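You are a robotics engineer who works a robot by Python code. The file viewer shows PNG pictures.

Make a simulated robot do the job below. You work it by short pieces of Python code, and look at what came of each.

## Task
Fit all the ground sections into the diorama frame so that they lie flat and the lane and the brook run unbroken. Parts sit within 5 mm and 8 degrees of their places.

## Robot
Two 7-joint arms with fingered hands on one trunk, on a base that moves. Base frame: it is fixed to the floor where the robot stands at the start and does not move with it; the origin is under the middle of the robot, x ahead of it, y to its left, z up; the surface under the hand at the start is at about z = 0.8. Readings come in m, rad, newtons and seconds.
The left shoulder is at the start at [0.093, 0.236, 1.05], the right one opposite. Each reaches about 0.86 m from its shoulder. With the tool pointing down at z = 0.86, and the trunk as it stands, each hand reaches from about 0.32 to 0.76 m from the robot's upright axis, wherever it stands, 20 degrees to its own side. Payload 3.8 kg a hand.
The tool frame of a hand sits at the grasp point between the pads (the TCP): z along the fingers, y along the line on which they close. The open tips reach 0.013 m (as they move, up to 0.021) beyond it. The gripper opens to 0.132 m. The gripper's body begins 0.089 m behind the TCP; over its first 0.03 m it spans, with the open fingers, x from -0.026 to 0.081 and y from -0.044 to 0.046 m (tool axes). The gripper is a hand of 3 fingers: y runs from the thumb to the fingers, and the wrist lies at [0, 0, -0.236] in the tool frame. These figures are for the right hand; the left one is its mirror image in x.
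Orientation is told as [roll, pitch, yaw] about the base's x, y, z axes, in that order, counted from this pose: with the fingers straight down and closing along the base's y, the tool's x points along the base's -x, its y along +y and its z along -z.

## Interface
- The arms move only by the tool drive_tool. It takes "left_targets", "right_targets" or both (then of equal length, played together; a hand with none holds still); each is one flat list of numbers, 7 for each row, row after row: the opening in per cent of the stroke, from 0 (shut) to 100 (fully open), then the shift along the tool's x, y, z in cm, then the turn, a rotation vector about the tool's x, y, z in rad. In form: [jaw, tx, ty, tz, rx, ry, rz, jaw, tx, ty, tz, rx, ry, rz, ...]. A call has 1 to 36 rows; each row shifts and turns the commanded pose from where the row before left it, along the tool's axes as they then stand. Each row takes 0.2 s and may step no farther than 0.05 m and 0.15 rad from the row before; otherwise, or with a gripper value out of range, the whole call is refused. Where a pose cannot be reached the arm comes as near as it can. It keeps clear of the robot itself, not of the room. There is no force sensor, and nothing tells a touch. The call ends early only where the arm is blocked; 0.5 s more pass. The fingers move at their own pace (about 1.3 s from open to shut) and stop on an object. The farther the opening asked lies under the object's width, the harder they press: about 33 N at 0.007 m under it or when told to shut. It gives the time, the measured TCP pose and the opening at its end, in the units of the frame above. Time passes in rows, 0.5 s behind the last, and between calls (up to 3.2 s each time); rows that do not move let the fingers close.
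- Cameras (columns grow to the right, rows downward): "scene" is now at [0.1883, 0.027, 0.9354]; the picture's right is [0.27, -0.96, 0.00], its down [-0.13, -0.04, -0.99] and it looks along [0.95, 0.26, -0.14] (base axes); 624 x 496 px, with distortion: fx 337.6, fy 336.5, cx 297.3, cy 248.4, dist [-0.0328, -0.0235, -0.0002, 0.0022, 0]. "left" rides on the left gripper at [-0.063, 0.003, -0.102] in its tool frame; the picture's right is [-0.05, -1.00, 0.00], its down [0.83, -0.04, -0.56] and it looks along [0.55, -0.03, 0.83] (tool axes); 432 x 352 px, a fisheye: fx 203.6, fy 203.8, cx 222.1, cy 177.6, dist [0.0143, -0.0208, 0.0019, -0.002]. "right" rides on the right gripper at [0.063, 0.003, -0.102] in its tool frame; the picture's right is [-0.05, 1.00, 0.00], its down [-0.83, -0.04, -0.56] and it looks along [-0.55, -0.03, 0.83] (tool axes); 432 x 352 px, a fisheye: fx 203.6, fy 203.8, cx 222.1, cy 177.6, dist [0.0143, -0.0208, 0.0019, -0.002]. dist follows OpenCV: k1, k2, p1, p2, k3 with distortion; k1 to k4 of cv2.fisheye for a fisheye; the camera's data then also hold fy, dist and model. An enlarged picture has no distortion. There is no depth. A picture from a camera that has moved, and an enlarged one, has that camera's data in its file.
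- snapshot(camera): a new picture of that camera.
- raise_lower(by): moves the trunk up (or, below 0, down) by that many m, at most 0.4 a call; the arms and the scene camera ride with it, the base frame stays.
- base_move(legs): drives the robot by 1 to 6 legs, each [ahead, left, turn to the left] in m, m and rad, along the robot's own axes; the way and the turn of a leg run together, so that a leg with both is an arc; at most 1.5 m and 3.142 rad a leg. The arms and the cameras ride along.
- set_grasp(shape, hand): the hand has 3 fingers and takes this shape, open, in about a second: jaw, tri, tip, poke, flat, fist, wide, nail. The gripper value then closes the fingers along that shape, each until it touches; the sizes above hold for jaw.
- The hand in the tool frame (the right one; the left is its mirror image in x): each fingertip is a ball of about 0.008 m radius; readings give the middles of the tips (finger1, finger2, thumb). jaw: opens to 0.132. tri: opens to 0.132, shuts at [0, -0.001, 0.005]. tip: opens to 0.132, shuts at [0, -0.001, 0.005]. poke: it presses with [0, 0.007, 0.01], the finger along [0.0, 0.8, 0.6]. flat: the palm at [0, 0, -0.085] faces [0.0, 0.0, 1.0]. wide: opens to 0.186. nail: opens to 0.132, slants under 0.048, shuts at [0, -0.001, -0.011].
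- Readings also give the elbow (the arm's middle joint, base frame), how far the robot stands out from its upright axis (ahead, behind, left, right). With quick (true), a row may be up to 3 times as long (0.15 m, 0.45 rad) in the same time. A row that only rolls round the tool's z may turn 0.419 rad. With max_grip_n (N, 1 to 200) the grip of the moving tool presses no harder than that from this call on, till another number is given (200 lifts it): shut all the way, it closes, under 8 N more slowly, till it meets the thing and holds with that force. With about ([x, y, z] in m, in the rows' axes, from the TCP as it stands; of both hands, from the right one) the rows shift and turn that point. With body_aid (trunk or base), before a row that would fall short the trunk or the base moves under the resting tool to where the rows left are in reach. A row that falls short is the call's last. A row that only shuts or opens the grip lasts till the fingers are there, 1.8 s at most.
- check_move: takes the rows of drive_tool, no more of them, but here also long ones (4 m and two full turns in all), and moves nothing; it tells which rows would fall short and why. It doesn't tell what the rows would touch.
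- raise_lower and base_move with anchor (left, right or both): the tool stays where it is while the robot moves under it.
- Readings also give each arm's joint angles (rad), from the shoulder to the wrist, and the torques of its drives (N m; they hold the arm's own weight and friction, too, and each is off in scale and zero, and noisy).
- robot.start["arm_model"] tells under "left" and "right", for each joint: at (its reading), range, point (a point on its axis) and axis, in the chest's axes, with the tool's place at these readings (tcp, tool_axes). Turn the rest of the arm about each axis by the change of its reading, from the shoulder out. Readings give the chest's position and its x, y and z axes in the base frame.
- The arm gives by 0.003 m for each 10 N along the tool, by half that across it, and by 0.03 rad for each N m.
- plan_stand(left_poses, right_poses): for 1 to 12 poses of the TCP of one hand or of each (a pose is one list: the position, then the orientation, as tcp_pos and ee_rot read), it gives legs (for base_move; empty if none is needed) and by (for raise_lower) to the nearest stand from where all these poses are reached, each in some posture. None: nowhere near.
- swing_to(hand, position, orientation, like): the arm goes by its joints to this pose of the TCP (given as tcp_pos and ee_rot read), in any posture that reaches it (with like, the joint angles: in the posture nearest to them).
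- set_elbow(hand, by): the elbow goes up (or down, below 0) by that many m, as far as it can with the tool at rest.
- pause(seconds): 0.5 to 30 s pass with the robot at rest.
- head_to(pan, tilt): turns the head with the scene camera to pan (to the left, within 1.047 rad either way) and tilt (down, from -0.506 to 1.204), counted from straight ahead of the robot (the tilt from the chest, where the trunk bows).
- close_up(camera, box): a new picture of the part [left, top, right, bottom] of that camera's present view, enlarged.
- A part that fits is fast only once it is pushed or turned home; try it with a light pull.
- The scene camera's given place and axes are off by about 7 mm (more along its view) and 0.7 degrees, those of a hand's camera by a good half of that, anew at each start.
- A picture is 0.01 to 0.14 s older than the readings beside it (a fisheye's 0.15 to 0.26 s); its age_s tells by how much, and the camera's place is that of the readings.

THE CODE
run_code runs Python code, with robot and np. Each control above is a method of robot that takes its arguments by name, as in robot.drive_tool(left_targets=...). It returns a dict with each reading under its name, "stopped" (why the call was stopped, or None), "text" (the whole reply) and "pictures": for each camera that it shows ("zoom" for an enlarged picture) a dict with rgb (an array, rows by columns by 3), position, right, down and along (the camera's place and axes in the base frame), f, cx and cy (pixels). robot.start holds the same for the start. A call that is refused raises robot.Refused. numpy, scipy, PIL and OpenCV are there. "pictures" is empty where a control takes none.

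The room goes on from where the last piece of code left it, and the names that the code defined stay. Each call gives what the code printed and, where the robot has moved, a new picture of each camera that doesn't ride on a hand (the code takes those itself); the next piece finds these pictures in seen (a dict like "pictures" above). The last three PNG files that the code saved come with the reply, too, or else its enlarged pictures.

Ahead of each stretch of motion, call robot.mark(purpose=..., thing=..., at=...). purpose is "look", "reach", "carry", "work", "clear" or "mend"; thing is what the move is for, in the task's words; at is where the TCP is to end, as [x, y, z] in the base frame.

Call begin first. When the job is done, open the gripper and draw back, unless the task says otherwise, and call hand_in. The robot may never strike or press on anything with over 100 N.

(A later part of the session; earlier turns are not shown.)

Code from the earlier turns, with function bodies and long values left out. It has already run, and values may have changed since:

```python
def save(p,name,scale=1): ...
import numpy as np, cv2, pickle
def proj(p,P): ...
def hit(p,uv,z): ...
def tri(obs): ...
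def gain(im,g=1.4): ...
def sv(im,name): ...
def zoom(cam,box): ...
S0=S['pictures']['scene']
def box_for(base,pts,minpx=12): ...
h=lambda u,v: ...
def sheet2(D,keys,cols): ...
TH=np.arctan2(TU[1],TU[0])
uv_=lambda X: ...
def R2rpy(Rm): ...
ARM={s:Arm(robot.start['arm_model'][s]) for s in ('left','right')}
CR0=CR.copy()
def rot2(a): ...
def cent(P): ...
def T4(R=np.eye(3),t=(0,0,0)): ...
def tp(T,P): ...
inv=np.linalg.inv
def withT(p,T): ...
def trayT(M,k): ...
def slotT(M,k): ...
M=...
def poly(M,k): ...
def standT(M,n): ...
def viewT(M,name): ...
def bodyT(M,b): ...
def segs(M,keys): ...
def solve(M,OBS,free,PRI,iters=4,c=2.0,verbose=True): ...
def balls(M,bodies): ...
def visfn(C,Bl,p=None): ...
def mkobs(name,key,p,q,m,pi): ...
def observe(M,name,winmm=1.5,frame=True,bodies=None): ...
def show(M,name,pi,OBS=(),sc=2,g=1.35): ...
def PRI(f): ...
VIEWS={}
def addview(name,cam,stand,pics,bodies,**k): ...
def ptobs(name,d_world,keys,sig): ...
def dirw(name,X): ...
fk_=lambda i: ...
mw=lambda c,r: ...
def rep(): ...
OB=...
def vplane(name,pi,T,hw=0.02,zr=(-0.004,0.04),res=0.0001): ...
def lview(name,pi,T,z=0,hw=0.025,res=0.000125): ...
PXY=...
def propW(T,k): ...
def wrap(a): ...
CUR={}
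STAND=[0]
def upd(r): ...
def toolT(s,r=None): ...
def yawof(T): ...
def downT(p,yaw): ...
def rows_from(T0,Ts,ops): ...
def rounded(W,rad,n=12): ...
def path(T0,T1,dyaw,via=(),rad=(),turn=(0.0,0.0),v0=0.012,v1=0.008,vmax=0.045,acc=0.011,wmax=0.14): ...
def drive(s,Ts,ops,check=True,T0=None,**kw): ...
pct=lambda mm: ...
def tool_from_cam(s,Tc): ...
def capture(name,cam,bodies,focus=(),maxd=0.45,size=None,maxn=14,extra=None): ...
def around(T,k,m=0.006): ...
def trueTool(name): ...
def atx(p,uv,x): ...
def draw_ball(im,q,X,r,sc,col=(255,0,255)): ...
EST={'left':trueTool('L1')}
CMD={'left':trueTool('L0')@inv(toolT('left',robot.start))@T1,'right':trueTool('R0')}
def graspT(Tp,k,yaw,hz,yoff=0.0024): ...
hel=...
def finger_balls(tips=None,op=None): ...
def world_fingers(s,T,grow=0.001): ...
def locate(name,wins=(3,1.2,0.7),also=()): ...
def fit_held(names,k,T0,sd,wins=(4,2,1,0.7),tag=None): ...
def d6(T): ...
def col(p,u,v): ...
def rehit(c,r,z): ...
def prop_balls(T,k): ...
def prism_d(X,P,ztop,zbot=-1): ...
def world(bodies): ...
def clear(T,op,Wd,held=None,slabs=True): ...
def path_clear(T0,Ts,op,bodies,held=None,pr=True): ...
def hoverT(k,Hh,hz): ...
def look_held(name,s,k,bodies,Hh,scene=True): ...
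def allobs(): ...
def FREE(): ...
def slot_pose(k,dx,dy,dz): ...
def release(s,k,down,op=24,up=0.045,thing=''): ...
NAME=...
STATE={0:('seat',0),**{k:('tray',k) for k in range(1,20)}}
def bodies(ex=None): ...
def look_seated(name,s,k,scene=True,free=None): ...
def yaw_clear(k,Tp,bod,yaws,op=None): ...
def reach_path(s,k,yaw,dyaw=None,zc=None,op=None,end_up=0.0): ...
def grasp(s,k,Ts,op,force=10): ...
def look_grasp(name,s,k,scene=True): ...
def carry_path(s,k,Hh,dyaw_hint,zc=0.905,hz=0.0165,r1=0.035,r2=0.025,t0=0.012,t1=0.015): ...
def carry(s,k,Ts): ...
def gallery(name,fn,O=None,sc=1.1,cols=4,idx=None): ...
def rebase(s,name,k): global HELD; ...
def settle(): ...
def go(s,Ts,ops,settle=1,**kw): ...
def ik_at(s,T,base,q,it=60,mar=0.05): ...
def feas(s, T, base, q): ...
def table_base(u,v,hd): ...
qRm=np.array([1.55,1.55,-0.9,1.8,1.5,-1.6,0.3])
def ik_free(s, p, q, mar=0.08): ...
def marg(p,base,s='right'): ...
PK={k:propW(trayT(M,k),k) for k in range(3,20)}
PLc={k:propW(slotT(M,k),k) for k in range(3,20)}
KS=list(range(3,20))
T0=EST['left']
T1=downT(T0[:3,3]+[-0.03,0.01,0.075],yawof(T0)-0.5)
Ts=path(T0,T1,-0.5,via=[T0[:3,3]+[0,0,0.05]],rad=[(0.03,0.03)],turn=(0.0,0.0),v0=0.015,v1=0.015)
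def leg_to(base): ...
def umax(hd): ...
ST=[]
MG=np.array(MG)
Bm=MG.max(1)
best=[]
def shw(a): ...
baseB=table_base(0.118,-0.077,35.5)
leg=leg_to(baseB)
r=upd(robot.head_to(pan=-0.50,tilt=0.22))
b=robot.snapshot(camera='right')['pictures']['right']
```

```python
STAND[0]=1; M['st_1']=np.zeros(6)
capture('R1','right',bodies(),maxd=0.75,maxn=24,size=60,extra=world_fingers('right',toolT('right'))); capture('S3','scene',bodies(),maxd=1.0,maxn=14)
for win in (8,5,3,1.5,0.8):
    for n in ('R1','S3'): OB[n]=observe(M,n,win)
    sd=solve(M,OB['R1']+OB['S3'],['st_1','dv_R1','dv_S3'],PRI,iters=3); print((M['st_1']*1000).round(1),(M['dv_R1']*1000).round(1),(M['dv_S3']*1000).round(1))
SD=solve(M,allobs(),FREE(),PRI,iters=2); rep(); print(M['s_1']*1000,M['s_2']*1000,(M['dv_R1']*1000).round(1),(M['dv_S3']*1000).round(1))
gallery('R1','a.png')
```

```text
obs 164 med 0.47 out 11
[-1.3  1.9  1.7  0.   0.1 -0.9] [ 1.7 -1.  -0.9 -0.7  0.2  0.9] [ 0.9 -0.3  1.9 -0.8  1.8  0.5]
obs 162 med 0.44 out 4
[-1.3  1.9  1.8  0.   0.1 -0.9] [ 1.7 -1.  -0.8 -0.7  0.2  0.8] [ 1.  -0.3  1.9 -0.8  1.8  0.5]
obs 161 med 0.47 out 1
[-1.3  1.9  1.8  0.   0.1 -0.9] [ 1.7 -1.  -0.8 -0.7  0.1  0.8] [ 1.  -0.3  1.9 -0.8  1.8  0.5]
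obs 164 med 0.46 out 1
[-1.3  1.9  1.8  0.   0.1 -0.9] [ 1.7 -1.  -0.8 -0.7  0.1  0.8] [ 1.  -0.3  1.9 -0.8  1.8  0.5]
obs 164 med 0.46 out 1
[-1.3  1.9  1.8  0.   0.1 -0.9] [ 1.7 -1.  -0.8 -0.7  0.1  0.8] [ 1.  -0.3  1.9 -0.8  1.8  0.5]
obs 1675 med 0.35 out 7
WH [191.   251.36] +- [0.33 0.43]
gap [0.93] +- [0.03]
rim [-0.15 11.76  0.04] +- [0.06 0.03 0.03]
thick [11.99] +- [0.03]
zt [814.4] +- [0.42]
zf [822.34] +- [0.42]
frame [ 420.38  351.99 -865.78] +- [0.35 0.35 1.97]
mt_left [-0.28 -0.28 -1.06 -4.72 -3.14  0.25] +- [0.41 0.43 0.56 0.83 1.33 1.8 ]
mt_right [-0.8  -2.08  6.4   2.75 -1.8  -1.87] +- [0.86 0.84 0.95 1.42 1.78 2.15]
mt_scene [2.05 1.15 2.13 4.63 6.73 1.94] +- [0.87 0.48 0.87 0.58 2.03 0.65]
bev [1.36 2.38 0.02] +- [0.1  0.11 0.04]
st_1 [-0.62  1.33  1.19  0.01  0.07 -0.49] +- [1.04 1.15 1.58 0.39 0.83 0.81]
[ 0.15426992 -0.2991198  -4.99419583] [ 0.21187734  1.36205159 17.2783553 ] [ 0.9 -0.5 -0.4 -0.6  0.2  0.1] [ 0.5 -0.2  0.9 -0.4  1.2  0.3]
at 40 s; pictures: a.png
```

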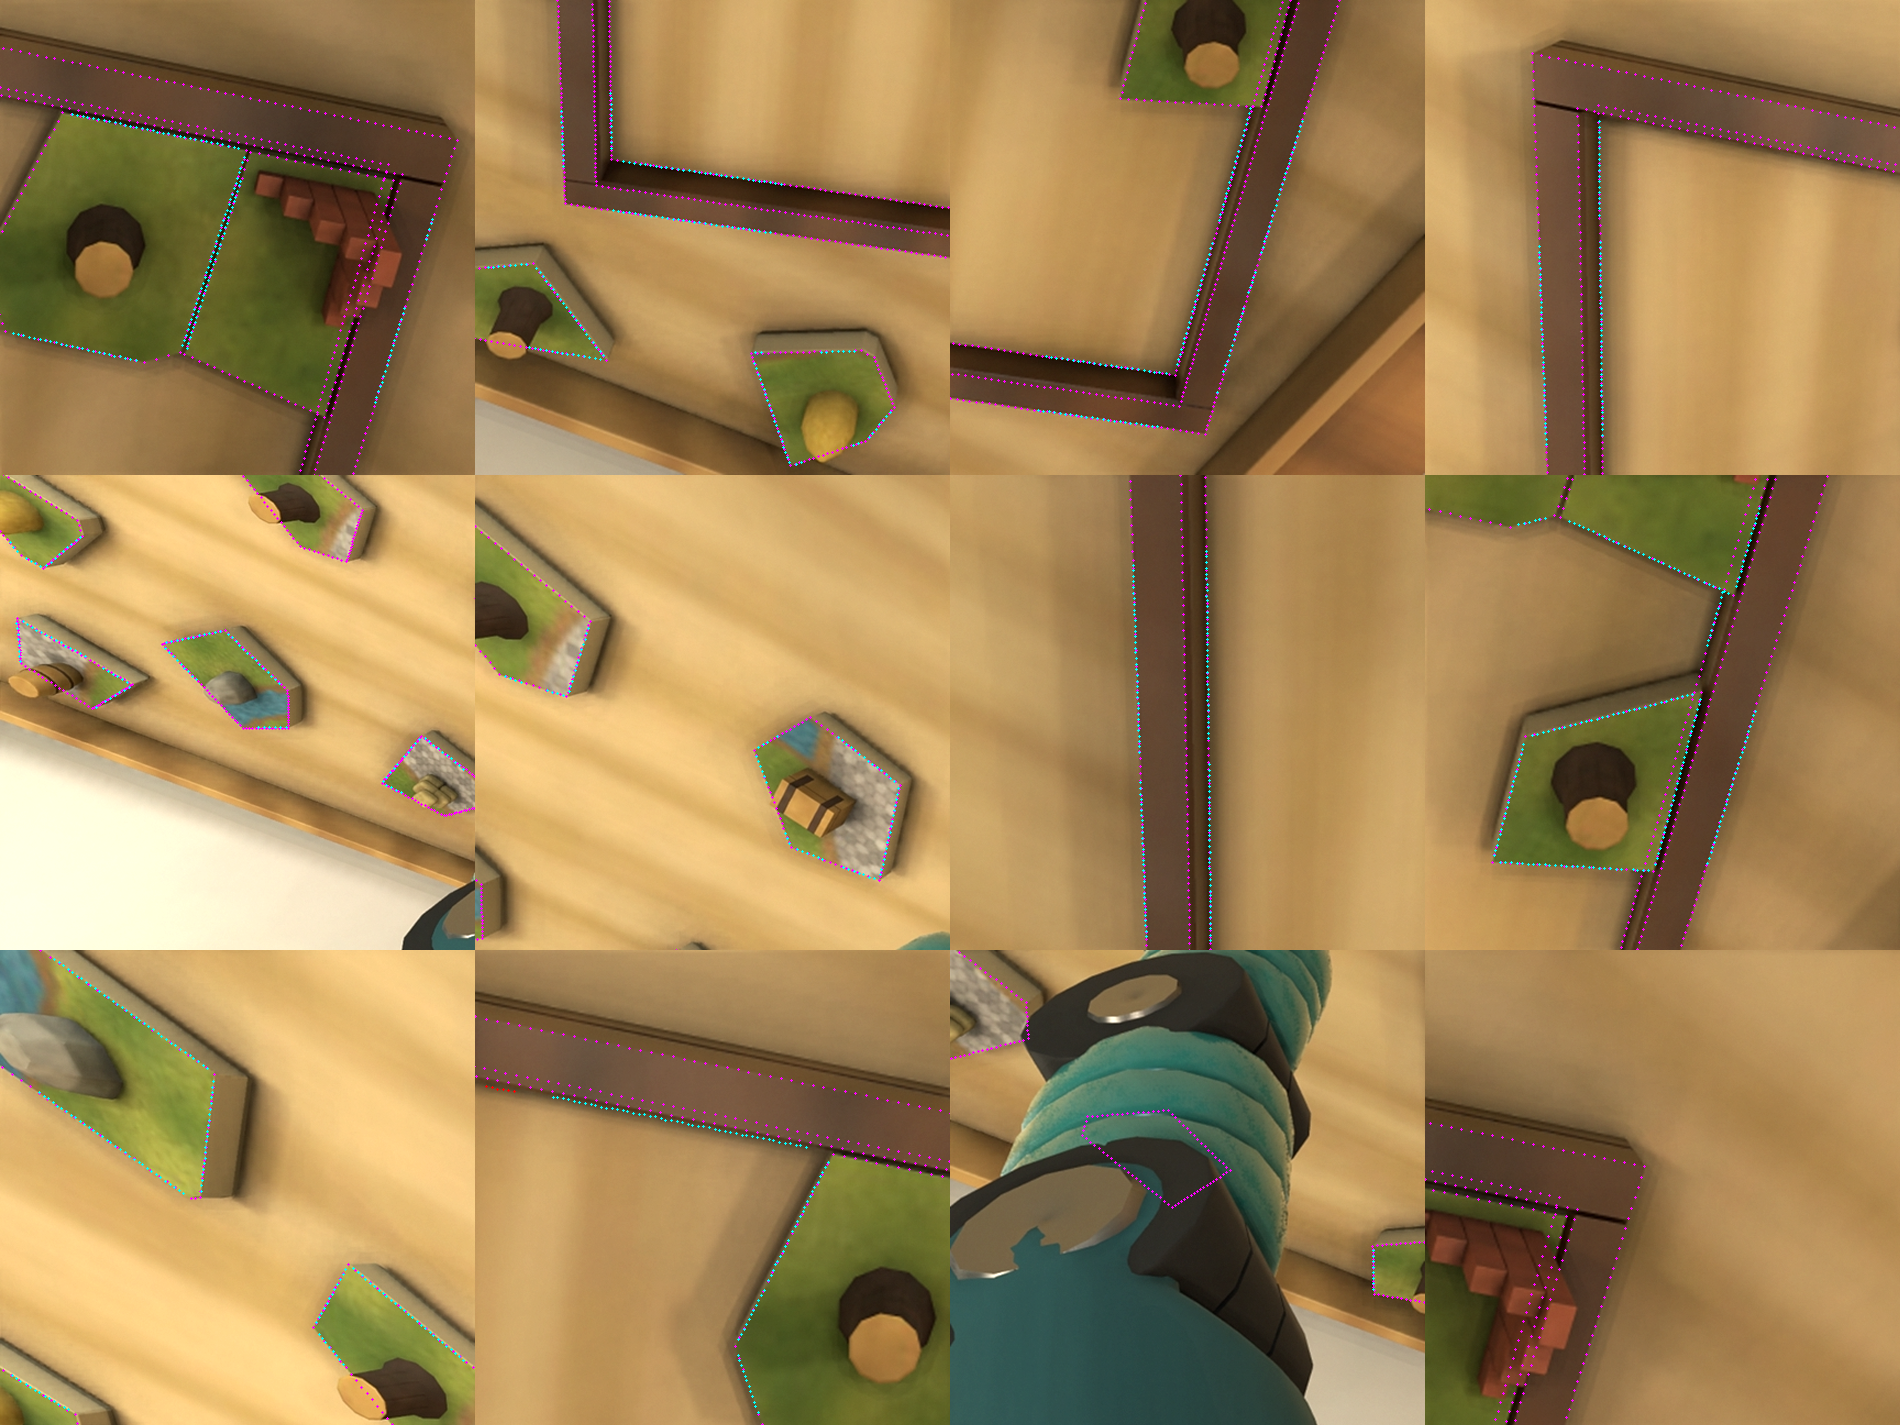

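```python
C0={1:[-1.3,0.2],2:[0.2,0.6],3:[-0.3,-0.7],4:[-0.7,0.3],5:[-0.4,0.4],6:[0.5,0.5],7:[0.5,0.3],8:[0.4,0.6],9:[-1.6,-0.1],10:[-1.0,-0.6],11:[0.8,0.4],12:[-0.3,0.7],13:[-0.9,0.0],14:[-1.2,-0.2],15:[-0.4,-1.0],16:[-0.1,0.4],17:[-0.1,-0.0],18:[0.2,0.6],19:[0.2,0.8]}
PXYC={k:PXY[k]-np.array(C0[k])/1000 for k in PXY}
def refresh():
    for k in PXYC: PXY[k]=PXYC[k]+cent(poly(M,k)[:,:2])
def BA(it=2):
    global SD
    SD=solve(M,allobs(),FREE(),PRI,iters=it); refresh()
refresh()
def best_pic(name,X):
    v=VIEWS[name]; T=viewT(M,name); best=None
    for i,p in enumerate(v['pics']):
        u=proj(withT(p,T),X); hh,ww=p['rgb'].shape[:2]; m=min(u[0],u[1],ww-u[0],hh-u[1])
        if m>0 and (best is None or m>best[0]): best=(m,i)
    return None if best is None else best[1]
def propview(name,k,z=0):
    T=bodyT(M,STATE[k])@T4(t=(*PXY[k],0)); i=best_pic(name,T[:3,3])
    return lview(name,i,T,z=z,hw=0.02,res=0.000125) if i is not None else np.zeros((320,320,3),np.uint8)
D={}
for k,z_ in [(4,0.0185),(6,0),(7,0.0165),(8,0),(9,0.023),(14,0.0193),(3,0.0245),(12,0.0245),(15,0),(16,0.0345),(10,0.0345),(11,0)]: D[k]=propview('R1',k,z_)
sv(sheet2(D,list(D),6),'a.png')
def q7_at(s,p):
    x,y,hd=CUR['robot x, y, heading']; l=rot2(-hd)@(np.array(p[:2])-[x,y]); q0=qRm if s=='right' else np.array([1.55,1.55,-0.9,1.8,-1.5,1.6,-0.8])
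    q,n=ik_free(s,(l[0],l[1],p[2]),q0,mar=0.03); Rm=CR0@ARM[s].fk(q)[1]; return q,R2rpy(Rm)[2]+hd,n
def q7_for(s,p,yaw):
    q,y0,n=q7_at(s,p); return wrap(q[6]+(yaw-y0)*(-1 if s=='right' else 1))
AXIS={7:np.radians(-19.8),13:np.radians(60)}
def plan_yaws(s,seq,cmin=0.007):
    Y=np.radians(np.arange(-180,180,5)); st_=dict(STATE); layers=[]; sg=-1 if s=='right' else 1
    for k in seq:
        bod=[b for j,b in st_.items() if j!=k]; Tp=bodyT(M,st_[k]); Tq=slotT(M,k); de=wrap(M['frame'][2]-np.arctan2(Tp[1,0],Tp[0,0]))
        cq=yaw_clear(k,Tq,bod,Y); cp=yaw_clear(k,Tp,bod,Y-de)
        qa,ya,_=q7_at(s,propW(Tp,k)+[0,0,0.021]); qb,yb,_=q7_at(s,propW(Tq,k)+[0,0,0.021])
        a=wrap(qa[6]+sg*(Y-de-ya)); b=wrap(qb[6]+sg*(Y-yb))
        c=abs(b-a)*0.5+300*np.clip(cmin-np.minimum(cq,cp),0,None)+40*np.clip(0.012-np.minimum(cq,cp),0,None)+20*np.clip(np.maximum(abs(a),abs(b))-2.55,0,None)
        dyc=(yb+sg*(b-qb[6]))-(ya+sg*(a-qa[6])); c+=abs(dyc)*0.5
        if k in AXIS: c+=100*(abs(wrap(2*(Y-M['frame'][2]-AXIS[k])))/2>np.radians(2.6))
        layers.append((k,a,b,c,cq,cp,de,dyc)); st_[k]=('seat',k)
    acc=abs(layers[0][1]-CUR[s+'_joint angles'][6])+layers[0][3]; back=[]
    for L0_,L1_ in zip(layers[:-1],layers[1:]):
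        m=acc[:,None]+abs(L0_[2][:,None]-L1_[1][None]); back.append(m.argmin(0)); acc=m.min(0)+L1_[3]
    j=int(acc.argmin()); js=[j]
    for bk in back[::-1]: j=int(bk[j]); js.append(j)
    out={}
    for (k,a,b,c,cq,cp,de,dyc),j in zip(layers,js[::-1]):
        out[k]=dict(pick=wrap(Y[j]-de),place=Y[j],qa=a[j],qb=b[j],dy=dyc[j]); print(k,'pick %.0f place %.0f turn %.0f q7 %.2f %.2f clr %.0f %.0f thumb(frame) %.0f'%(np.degrees(wrap(Y[j]-de)),np.degrees(Y[j]),np.degrees(dyc[j]),a[j],b[j],cp[j]*1000,cq[j]*1000,np.degrees(wrap(Y[j]-np.pi/2-M['frame'][2]))))
    return out
PLAN=plan_yaws('right',[9,14,12,5,13,10,15,11,7])
```

```text
9 pick 57 place 95 turn 38 q7 -1.86 -0.94 clr 25 13 thumb(frame) 55
14 pick 48 place 90 turn 42 q7 -0.97 -0.93 clr 63 9 thumb(frame) 50
12 pick 8 place -110 turn -118 q7 -0.83 2.48 clr 43 6 thumb(frame) -150
5 pick -154 place -100 turn 54 q7 2.22 2.29 clr 23 14 thumb(frame) -140
13 pick -172 place 10 turn 182 q7 2.23 0.39 clr 49 2 thumb(frame) -30
10 pick -83 place -10 turn 73 q7 0.27 0.68 clr 8 10 thumb(frame) -50
15 pick -57 place 65 turn 122 q7 0.63 -0.81 clr 35 25 thumb(frame) 25
11 pick -7 place 100 turn 107 q7 -0.88 -1.54 clr 19 44 thumb(frame) 60
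7 pick 97 place -70 turn -167 q7 -1.56 1.42 clr 50 21 thumb(frame) -110
at 40 s; pictures: a.png
```

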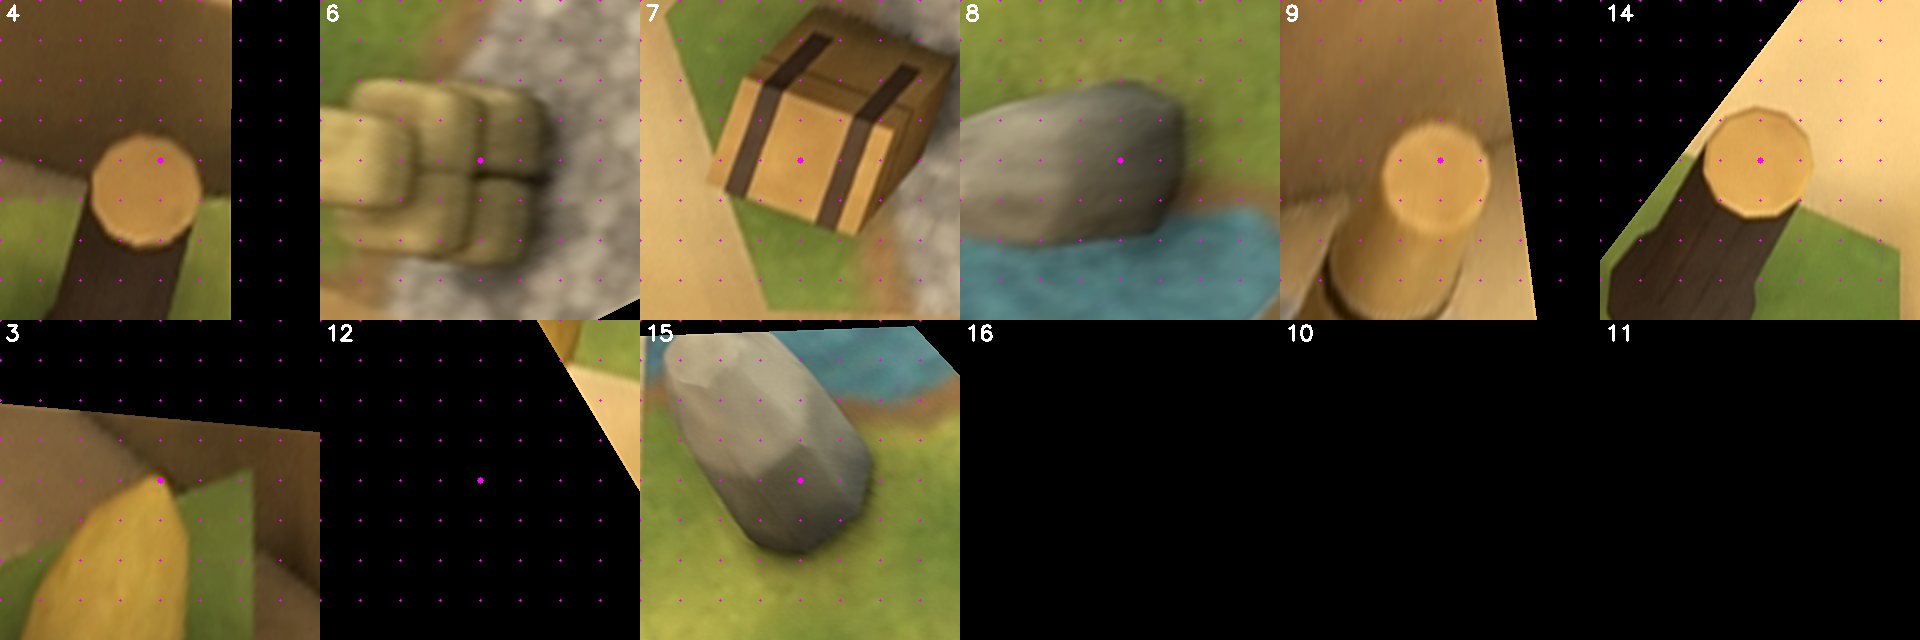

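```python
PXYC[4]+=np.array([-0.002,-0.0045]); PXYC[9]+=np.array([0,-0.0005]); PXYC[6]+=np.array([0.0025,-0.0018]); refresh()
PLAN=plan_yaws('right',[9,14,13,10,12,5,15,11])
EST['right']=trueTool('R1'); CMD['right']=EST['right'].copy()
k=9; T0=EST['right']; yaw=PLAN[k]['pick']; T1=graspT(trayT(M,k),k,yaw,0.057); dy=wrap(yaw-yawof(T0))
Ts=path(T0,T1,dy,via=[[*T1[:2,3],0.93]],rad=[(0.25,0.04)],turn=(0,0.02),v1=0.008)
path_clear(T0,Ts,0.026,bodies(k)); print(len(Ts))
c=robot.check_move(right_targets=rows_from(T0,Ts,[20]*len(Ts))); print(c['text'])
```

```text
9 pick -118 place -80 turn 38 q7 1.20 2.12 clr 13 25 thumb(frame) -120
14 pick -132 place -90 turn 42 q7 2.17 2.22 clr 59 22 thumb(frame) -130
13 pick -172 place 10 turn 182 q7 2.23 0.39 clr 49 19 thumb(frame) -30
10 pick -83 place -10 turn 73 q7 0.27 0.68 clr 8 10 thumb(frame) -50
12 pick 3 place -115 turn -118 q7 -0.74 2.57 clr 45 7 thumb(frame) -155
5 pick -164 place -110 turn 54 q7 2.40 2.47 clr 26 10 thumb(frame) -150
15 pick -162 place -40 turn 122 q7 2.47 1.02 clr 54 13 thumb(frame) -80
11 pick -117 place -10 turn 107 q7 1.04 0.38 clr 13 29 thumb(frame) -50
 clr f 194 194 198 203 50 50 50 188 176 164 156 150 145 144 142 136 133 127 116 106 99 93 87 72 50 39
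26
every row is in reach
right fingertips at the last pose, as now bent (base frame): [[1.011, -0.032, 0.866], [1.0, -0.053, 0.866], [0.874, 0.028, 0.867]]
at 40 s; pictures: scene
```

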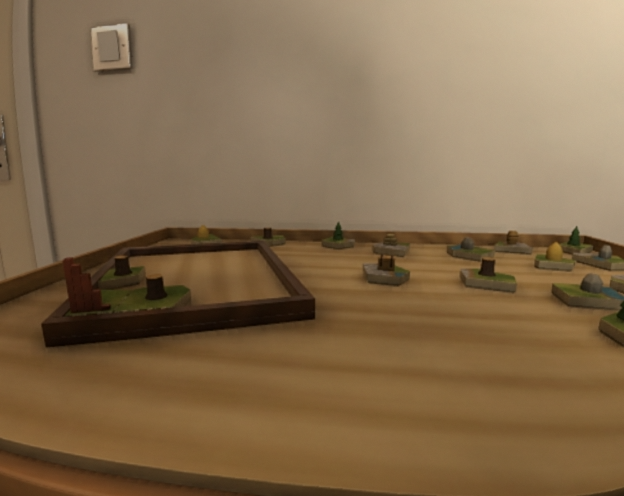

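```python
zsw=zoom('scene',[85,15,140,80]); save(zsw,'a.png',1)
pS=VIEWS['S0']['pics']; 
sv(gain(cv2.resize(S0['rgb'][55:125,25:90],None,fx=8,fy=8,interpolation=cv2.INTER_CUBIC)),'b.png')
zf_=zoom('right',[255,290,300,322]); zf2=zoom('right',[190,225,280,275]); sv(np.hstack([cv2.resize(zf_['rgb'],None,fx=2,fy=2),cv2.resize(zf2['rgb'],None,fx=2,fy=2)]),'c.png')
```

```text
at 40 s; pictures: a.png, b.png, c.png
```

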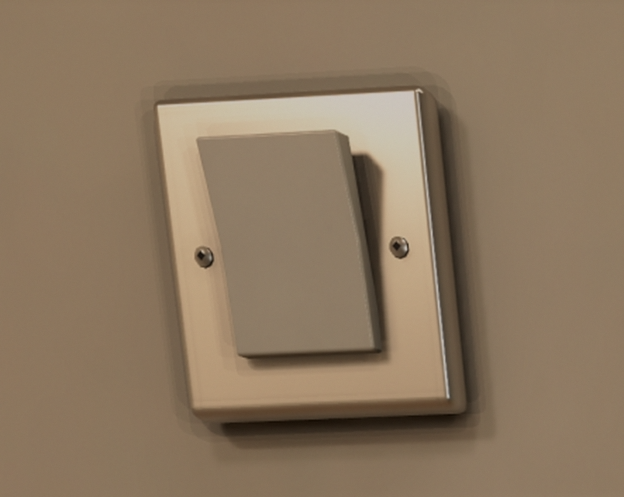

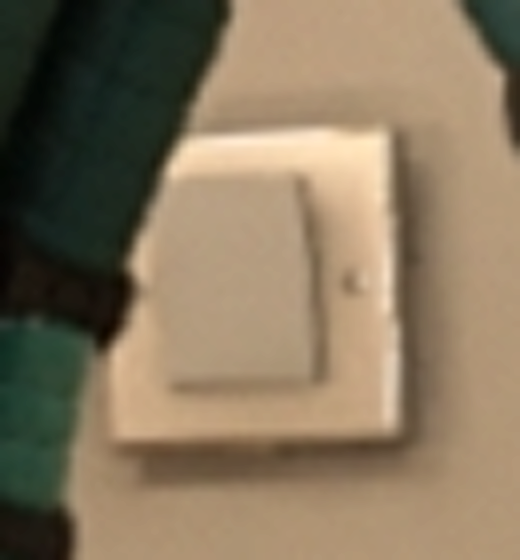

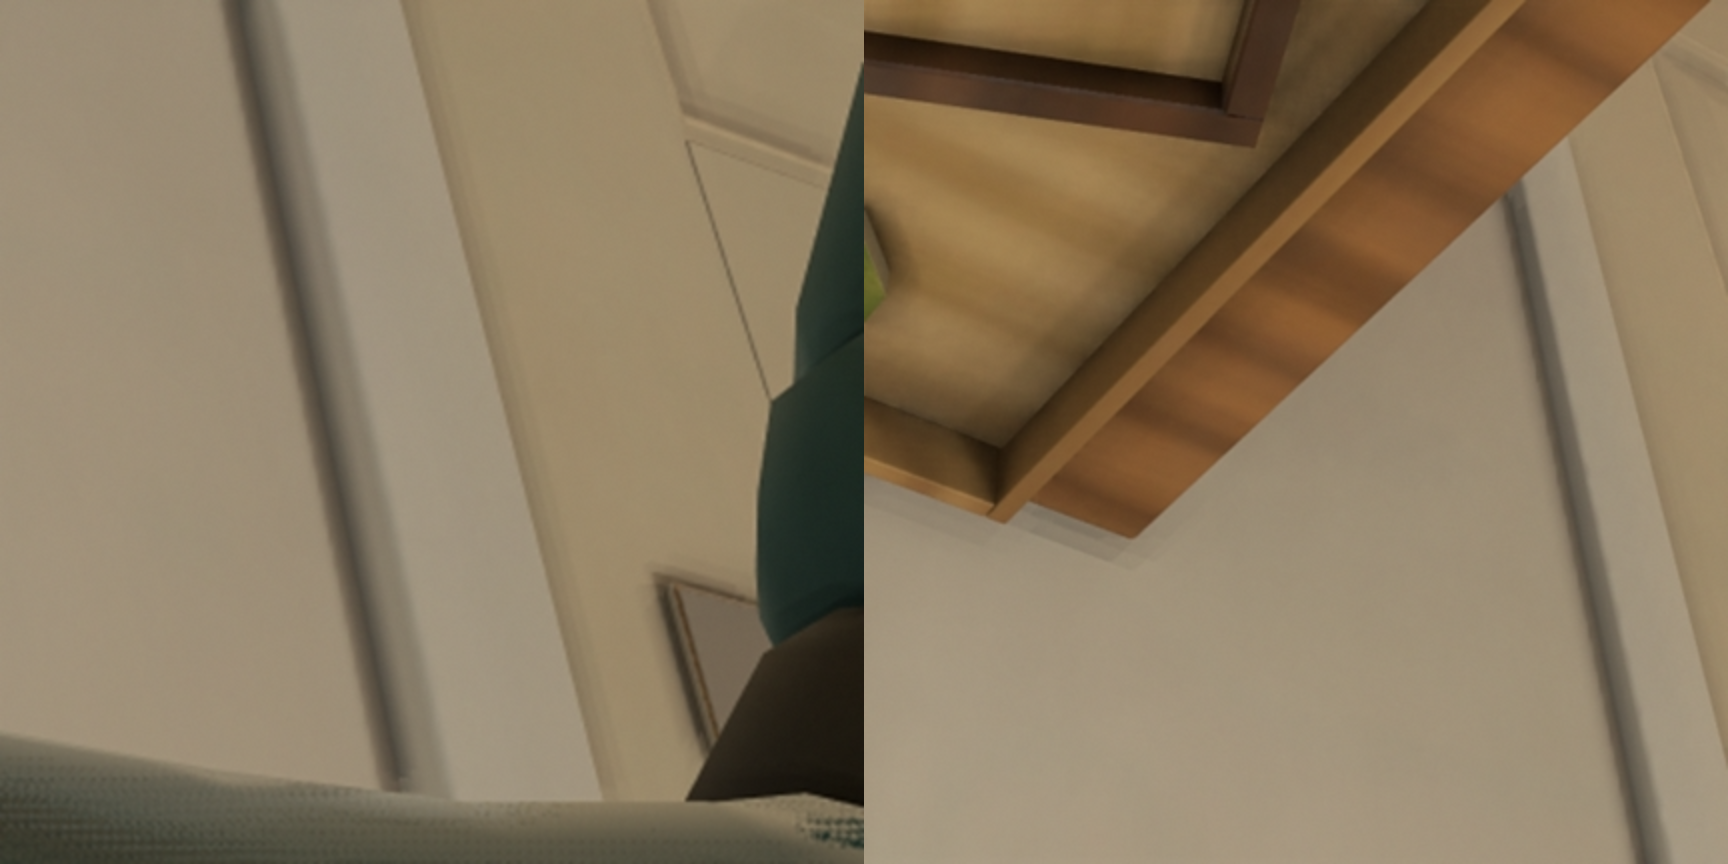

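```python
q0=withT(S0,viewT(M,'S0')); q3=withT(zsw,viewT(M,'S3'))
for a,b_ in [((352,281),(399,247)),((391,128),(421,90)),((399,436),(450,402))]:
    X,e=tri([(q0,(25+(a[0]+.5)/8-.5,55+(a[1]+.5)/8-.5)),(q3,b_)]); print(uv_(X),X[2].round(3),np.round(e,4))
print('bench corner',uv_(hit(withT(zf2,viewT(M,'R1')),h(1134-864,538),0.797)))
```

```text
(1.003, 0.437) 1.198 [0.0001 0.0001]
(1.007, 0.426) 1.242 [0.0004 0.0004]
(0.992, 0.418) 1.15 [0. 0.]
bench corner (0.96, 0.396)
at 40 s; pictures: none, as the robot has not moved
```

```python
robot.mark(purpose='reach',thing=NAME[9],at=[float(x) for x in T1[:3,3]])
r=go('right',Ts,pct(26))
def look_free(name,s,k,scene=True,maxn=12):
    Tt=standT(M,STAND[0])@toolT(s); Tp=bodyT(M,STATE[k])
    capture(name,s,bodies(),focus=[around(Tp,k,0.008)],extra=world_fingers(s,Tt),maxn=maxn,maxd=0.6); locate(name,wins=(4,2,1,0.7))
    if scene: capture('S'+name,'scene',bodies(),focus=[np.vstack([around(Tp,k,0.008),Tt[:3,3]+[0,0,0.015]])],maxd=0.9,maxn=6,extra=world_fingers(s,Tt)); locate('S'+name,wins=(2,1,0.7))
look_free('R2','right',9); BA(); rep()
Tt=trueTool('R2'); print('true-est',(d6(inv(EST['right'])@Tt)*1000).round(2),(M['dv_R2']*1000).round(1)); EST['right']=Tt
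im2=show(M,'SR2',0,allobs(),1.74); q=withT(VIEWS['SR2']['pics'][0],viewT(M,'SR2'))
im1=show(M,'R2',0,allobs(),2); q1=withT(VIEWS['R2']['pics'][0],viewT(M,'R2'))
for tip in CUR['right_fingertips']: draw_ball(im2,q,tp(Tt,tip),0.008,1.74,(255,255,0)); draw_ball(im1,q1,tp(Tt,tip),0.008,2,(255,255,0))
sv(np.hstack([im1,im2[:864]]),'a.png'); save(VIEWS['R2']['base'],'b.png',2)
```

```text
right rows 26 t 45.5 err mm [ 1.3 -1.7 -1.7] mrad [-2.  0.  0.] open 25.4 q [1.87, 1.72, -1.55, 1.03, 1.89, -1.49, 1.16]
R2 n 32 med 1.34 out 3 dv [ 4.7  0.6  2.8  0.1 -0.5  1.4] sd [0.06 0.07 0.05 0.29 0.27 0.14]
SR2 n 88 med 0.58 out 0 dv [ 0.6 -0.2  1.1 -0.5  1.1  0.2] sd [0.08 0.04 0.05 0.09 0.17 0.05]
obs 1795 med 0.37 out 8
WH [190.44 250.6 ] +- [0.21 0.27]
gap [0.92] +- [0.03]
rim [-0.16 11.73  0.03] +- [0.06 0.02 0.03]
thick [11.95] +- [0.02]
zt [814.45] +- [0.42]
zf [822.37] +- [0.42]
frame [ 420.46  352.16 -864.96] +- [0.33 0.33 1.13]
mt_left [-0.54 -0.52 -0.63 -4.79 -2.72 -0.41] +- [0.39 0.41 0.51 0.83 1.01 1.22]
mt_right [ 0.63 -2.31  7.85  2.91 -1.29 -2.68] +- [0.44 0.52 0.66 1.14 1.27 1.41]
mt_scene [1.35 1.27 3.42 4.63 5.85 1.73] +- [0.5  0.46 0.53 0.56 1.19 0.58]
bev [1.37 2.36 0.02] +- [0.09 0.11 0.03]
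st_1 [-0.3   0.59 -0.01 -0.12  0.25 -0.02] +- [0.75 0.84 1.14 0.35 0.7  0.63]
true-est [-0.27  3.35  0.2  -1.23 -0.28 -1.38] [ 0.2 -0.3  0.7  0.3 -0.   0.9]
at 46 s; pictures: scene, a.png, b.png
```

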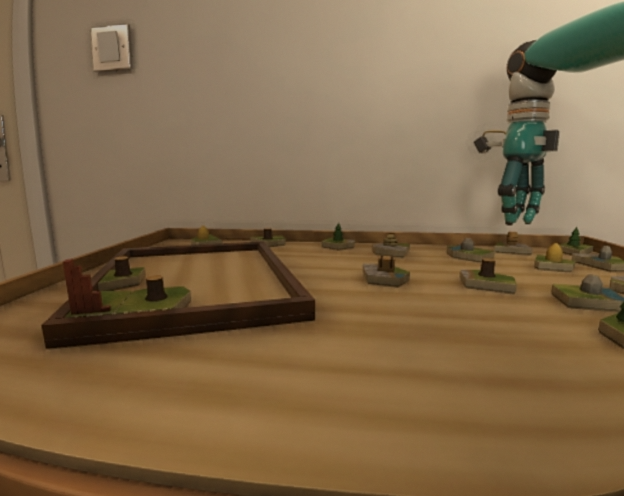

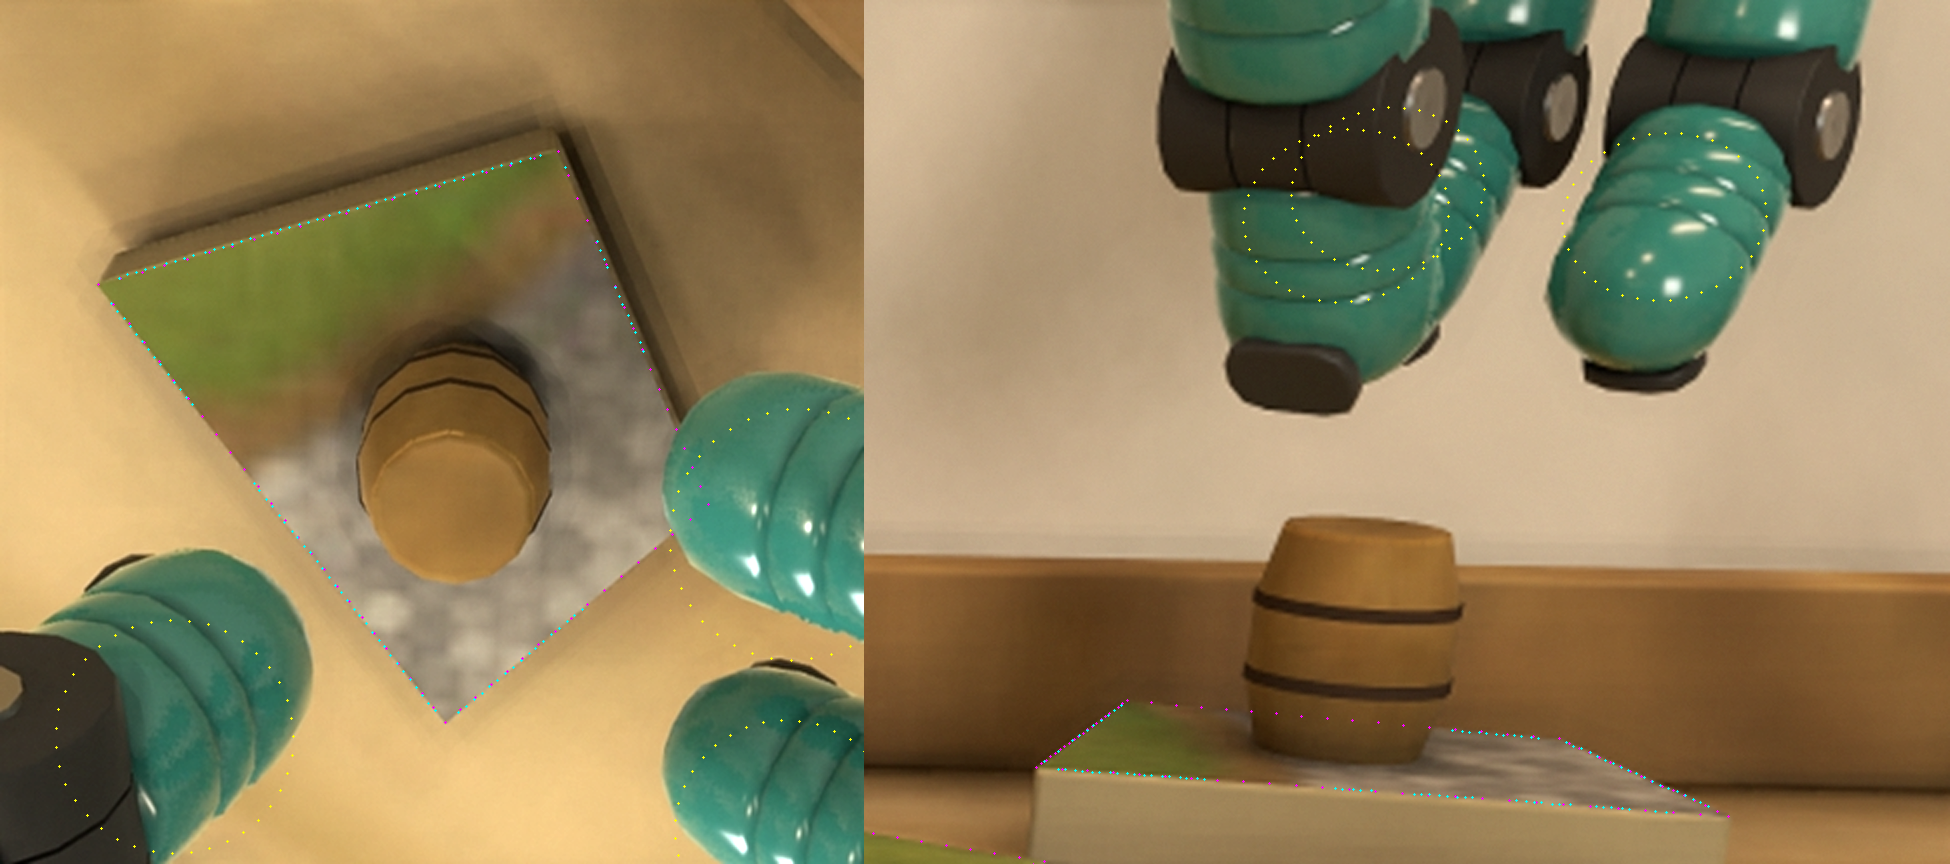

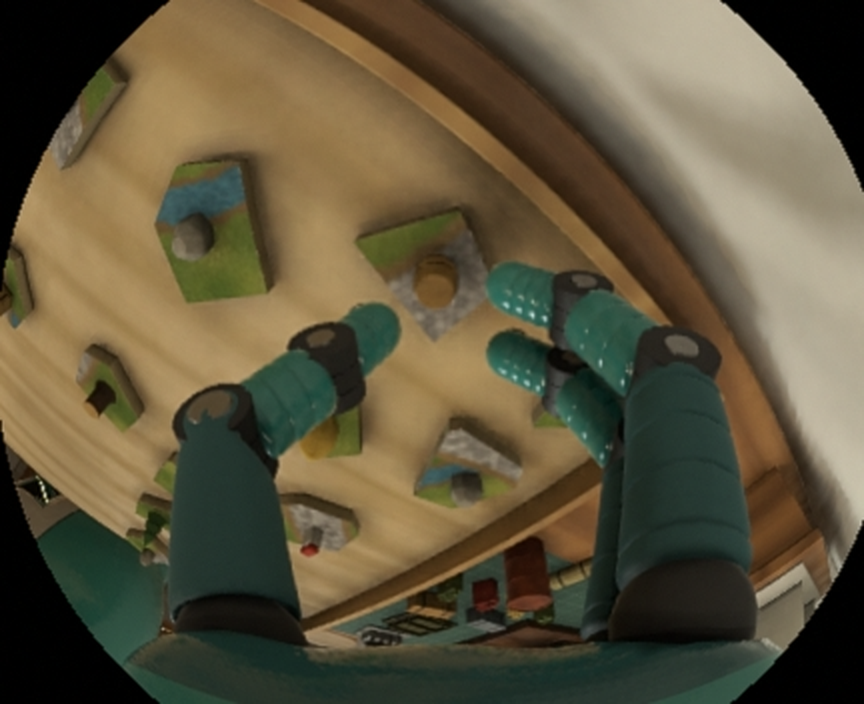

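```python
hel=hel.replace("    return np.array(out)\ndef world_fingers","    return np.array(out)+[0,0,0.003,0]\ndef world_fingers"); open('hel.py','w').write(hel); exec(hel)
HZ={'stump':0.0238,'hay':0.023,'tree':0.0235,'bags':0.0226,'crate':0.023,'rock':0.0226,'barrel':0.0238,'stone':0.023}
def propzoom(name,k,z,hw=0.02):
    v=VIEWS[name]; T=bodyT(M,STATE[k])@T4(t=(*PXY[k],0)); q=withT(v['base'],viewT(M,name))
    p=zoom(v['cam'],box_for(q,tp(T,[[a,b_,z] for a in (-hw,hw) for b_ in (-hw,hw)]))); v['pics'].append(p)
    return lview(name,len(v['pics'])-1,T,z=z,hw=hw,res=0.000125)
D={'%d@%d'%(k,z_*1000):propzoom('R2',k,z_) for k,z_ in [(9,0.022),(8,0.0),(8,0.010),(11,0.0),(11,0.010),(13,0.014),(13,0.0),(14,0.0193),(12,0.0),(6,0.0)]}
sv(sheet2(D,list(D),5),'a.png')
```

```text
at 46 s; pictures: a.png
```

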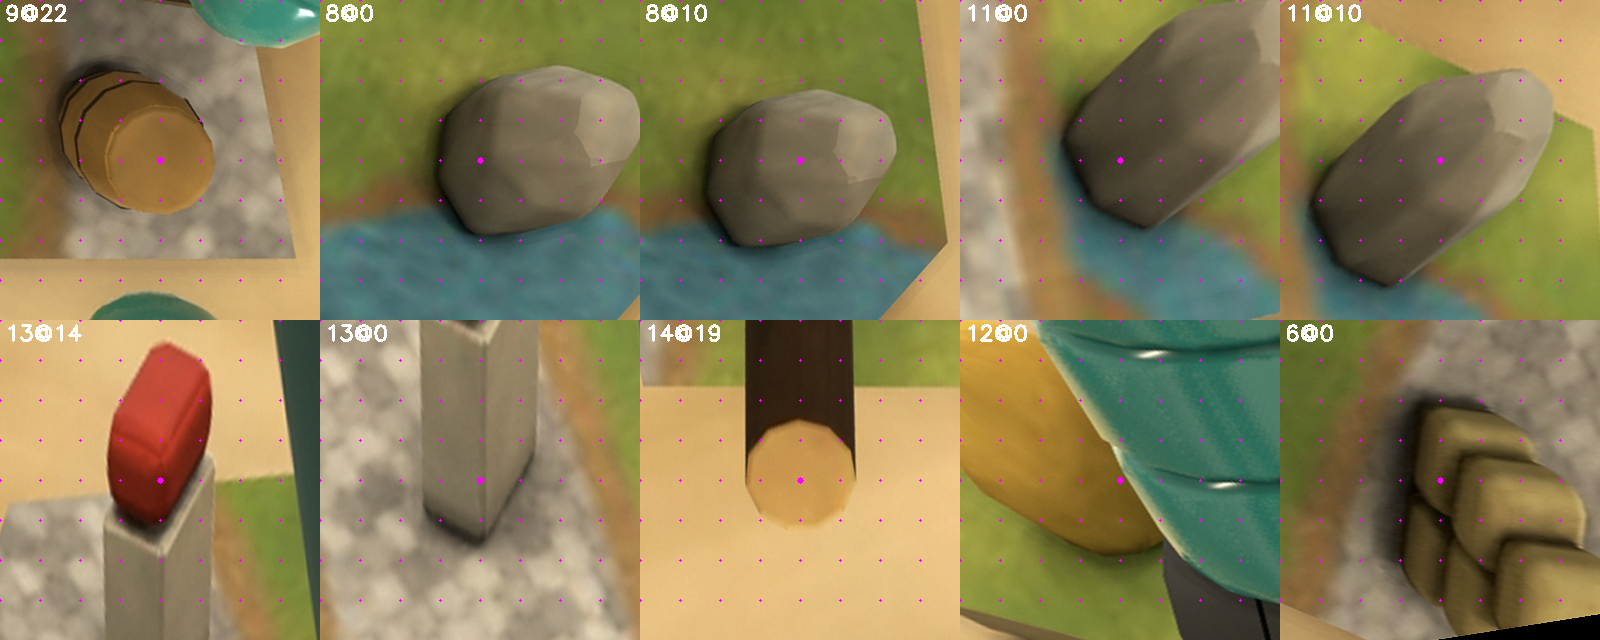

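```python
PXYC[8]+=np.array([0.0017,0.0003]); PXYC[11]+=np.array([0.0007,0]); PXYC[6]+=np.array([0.0008,-0.0003]); refresh()
k=9; Tg=graspT(trayT(M,k),k,PLAN[k]['pick'],HZ['barrel'])
Ts=path(EST['right'],Tg,wrap(yawof(Tg)-yawof(EST['right'])),via=[Tg[:3,3]+[0,0,0.022]],rad=[(0.01,0.005)],v0=0.008,v1=0.005,acc=0.006)
def grasp(s,k,Ts,op,force=5):
    robot.mark(purpose='reach',thing=NAME[k],at=[float(x) for x in Ts[-1][:3,3]])
    Tn=T4(t=(0,0,-0.00005))@Ts[-1]
    return go(s,Ts+[Tn,Tn],[pct(op)]*(len(Ts)+1)+[0],settle=0,max_grip_n=force)
r=grasp('right',9,Ts,26)
HELD=look_grasp('R3','right',9)
```

```text
right rows 6 t 48.6 err mm [-1.4  0.9 -0.4] mrad [-2.  0.  0.] open 8.9 q [1.79, 1.71, -1.56, 1.07, 1.92, -1.4, 1.18]
R3 n 34 med 0.63 out 0 dv [ 0.8  0.9  0.6 -0.3  0.7  0.4] sd [0.06 0.05 0.03 0.25 0.25 0.16]
true-cmd [ 3.16 -1.25 -0.44] true-est [ 0.68 -0.01  0.24 -0.86 -0.02 -0.98]
SR3 n 84 med 0.49 out 0 dv [-0.  -0.2  0.4 -0.2  0.2 -0.4] sd [0.08 0.04 0.05 0.09 0.18 0.05]
held 9 [('R3', 0, 28, 0.0), ('R3', 1, 3, 0.3), ('R3', 3, 45, 0.1)]
  d [-1.17 -1.52  0.11  0.35 -0.64 15.07] sd [ 0.16  0.33  0.52 19.15 14.28  6.85]
held 9 [('R3', 0, 28, 0.2), ('R3', 1, 3, 0.4), ('R3', 3, 45, 0.1), ('SR3', 0, 53, 0.4), ('SR3', 1, 18, 0.3), ('SR3', 3, 6, 0.3)]
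  d [ -0.13   0.36   0.46 -17.38  17.08  -7.32] sd [0.04 0.05 0.07 4.75 2.54 2.07]
moved on the tray [ -1.3  -1.2   0.6 -17.2  16.3   7.8] prop in tool [-0.1  0.7 22.9] tilt in tool [-5. 24.] tips [[0.0112, 0.0105, 0.0043], [-0.0116, 0.0116, 0.0048], [0.0002, -0.0144, 0.0047]]
at 49 s; pictures: scene, a.png
```

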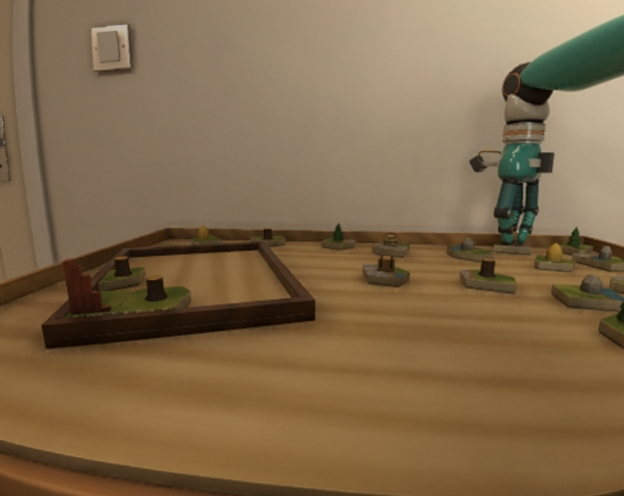

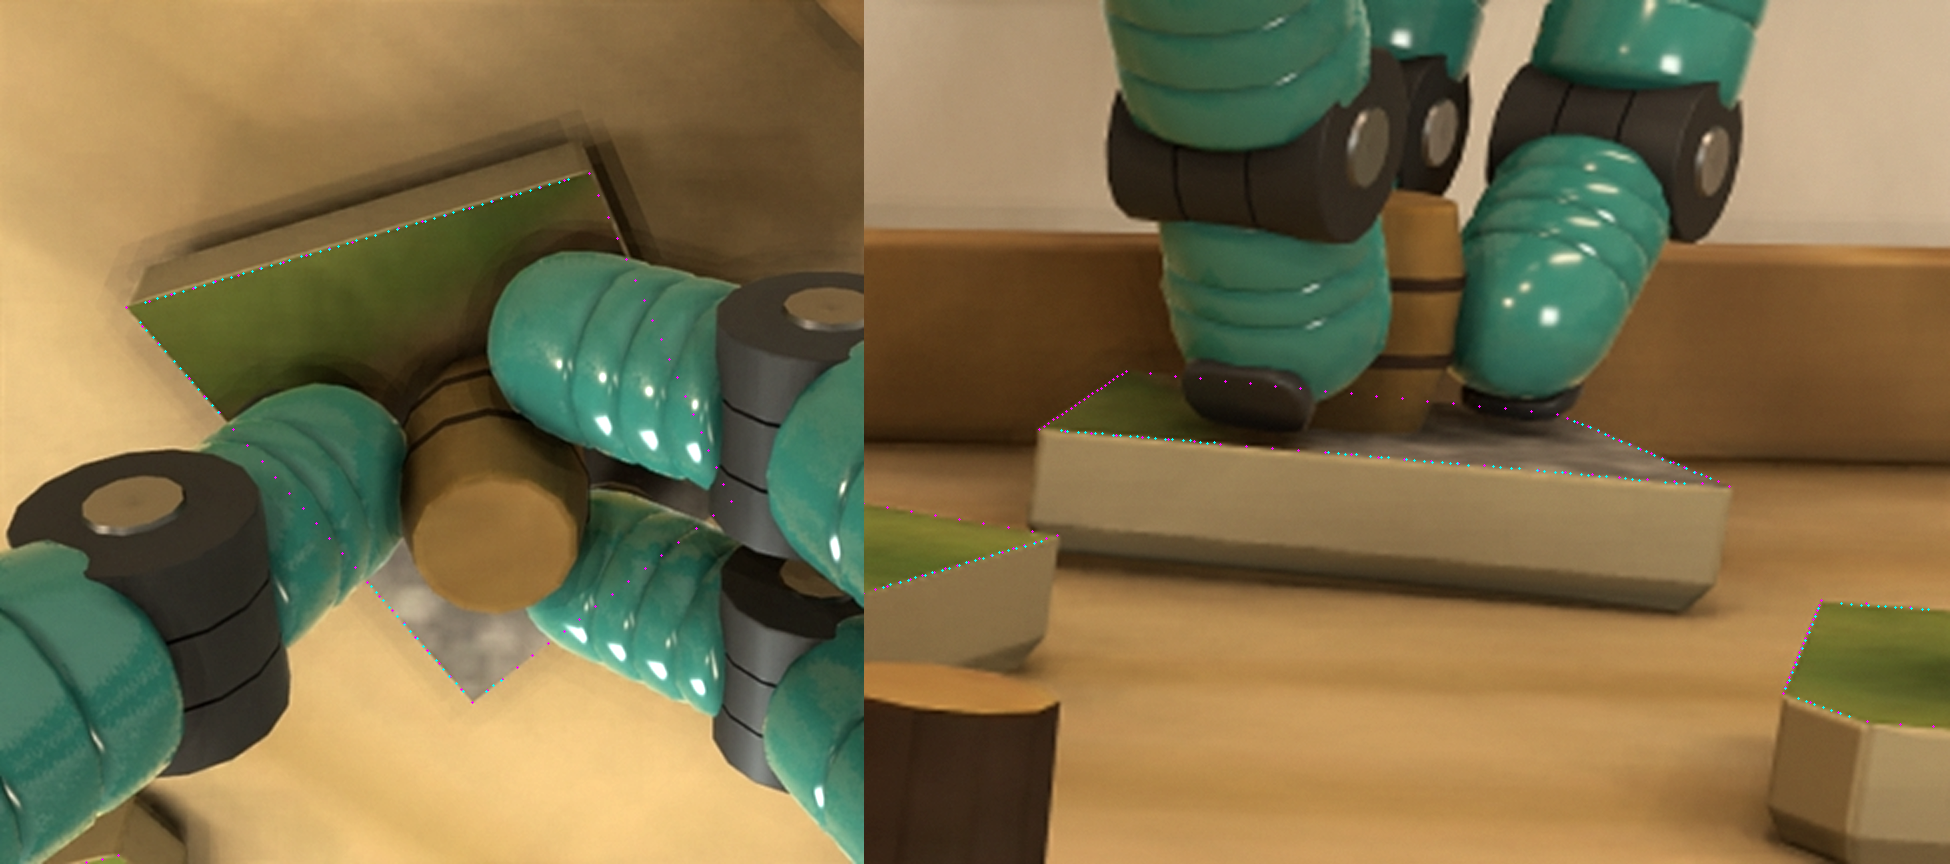

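```python
def level(Hh):
    # the slab hangs about level to the hand once lifted: keep only shift and heading
    H=Hh.copy(); x=H[:3,0].copy(); x[2]=0; x/=np.linalg.norm(x); z_=np.array([0,0,-1.]); H[:3,:3]=np.c_[x,np.cross(z_,x),z_]; return H
HELD=level(HELD)
Ts=carry_path('right',9,HELD,PLAN[9]['dy'],zc=0.895)
r=carry('right',9,Ts)
H2=look_held('R4','right',9,bodies(9),HELD)
```

```text
turn 38 rows 16
 clr f 19 32 53 47 42 50 70 47 38 38 55 50 53 48 29 22
 clr h 25 26 32 27 27 32 37 23 22 22 37 38 38 30 15 5(rim)
right rows 16 t 52.2 err mm [ 0.9 -0.  -1. ] mrad [-1. -1. -7.] open 7.9 q [2.15, 1.1, -1.48, 1.94, 1.76, -1.44, 2.08]
R4 n 26 med 0.67 out 0 dv [-1.5  0.7  0.7 -0.1  0.6  1.7] sd [0.05 0.07 0.03 0.39 0.28 0.17]
true-cmd [ 2.75 -2.75 -1.1 ] true-est [-0.56  0.22 -0.44 -2.12  0.64  6.77]
held 9 [('R4', 0, 26, 0.1), ('R4', 1, 4, 0.1), ('R4', 3, 45, 0.2)]
  d [-0.14  0.1  -0.69 -2.71 15.23  1.53] sd [ 0.19  0.39  0.62 21.08 16.9   7.79]
SR4 n 75 med 0.48 out 0 dv [ 0.  -0.1  0.3 -0.1  0.2 -0.4] sd [0.1  0.04 0.05 0.1  0.21 0.05]
held 9 [('R4', 0, 26, 0.2), ('R4', 1, 4, 0.4), ('R4', 3, 46, 0.2), ('SR4', 0, 65, 0.1), ('SR4', 1, 16, 1.0), ('SR4', 3, 23, 0.2)]
  d [ -0.37   0.63   0.1  -24.24  37.13  -7.68] sd [0.04 0.05 0.05 3.18 1.65 1.81]
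held vs slot [  0.23   0.56  17.04 -21.97  36.68 -14.41]  slip [ -0.4   0.6   0.1 -24.2  37.1  -7.7]
at 53 s; pictures: scene, a.png
```

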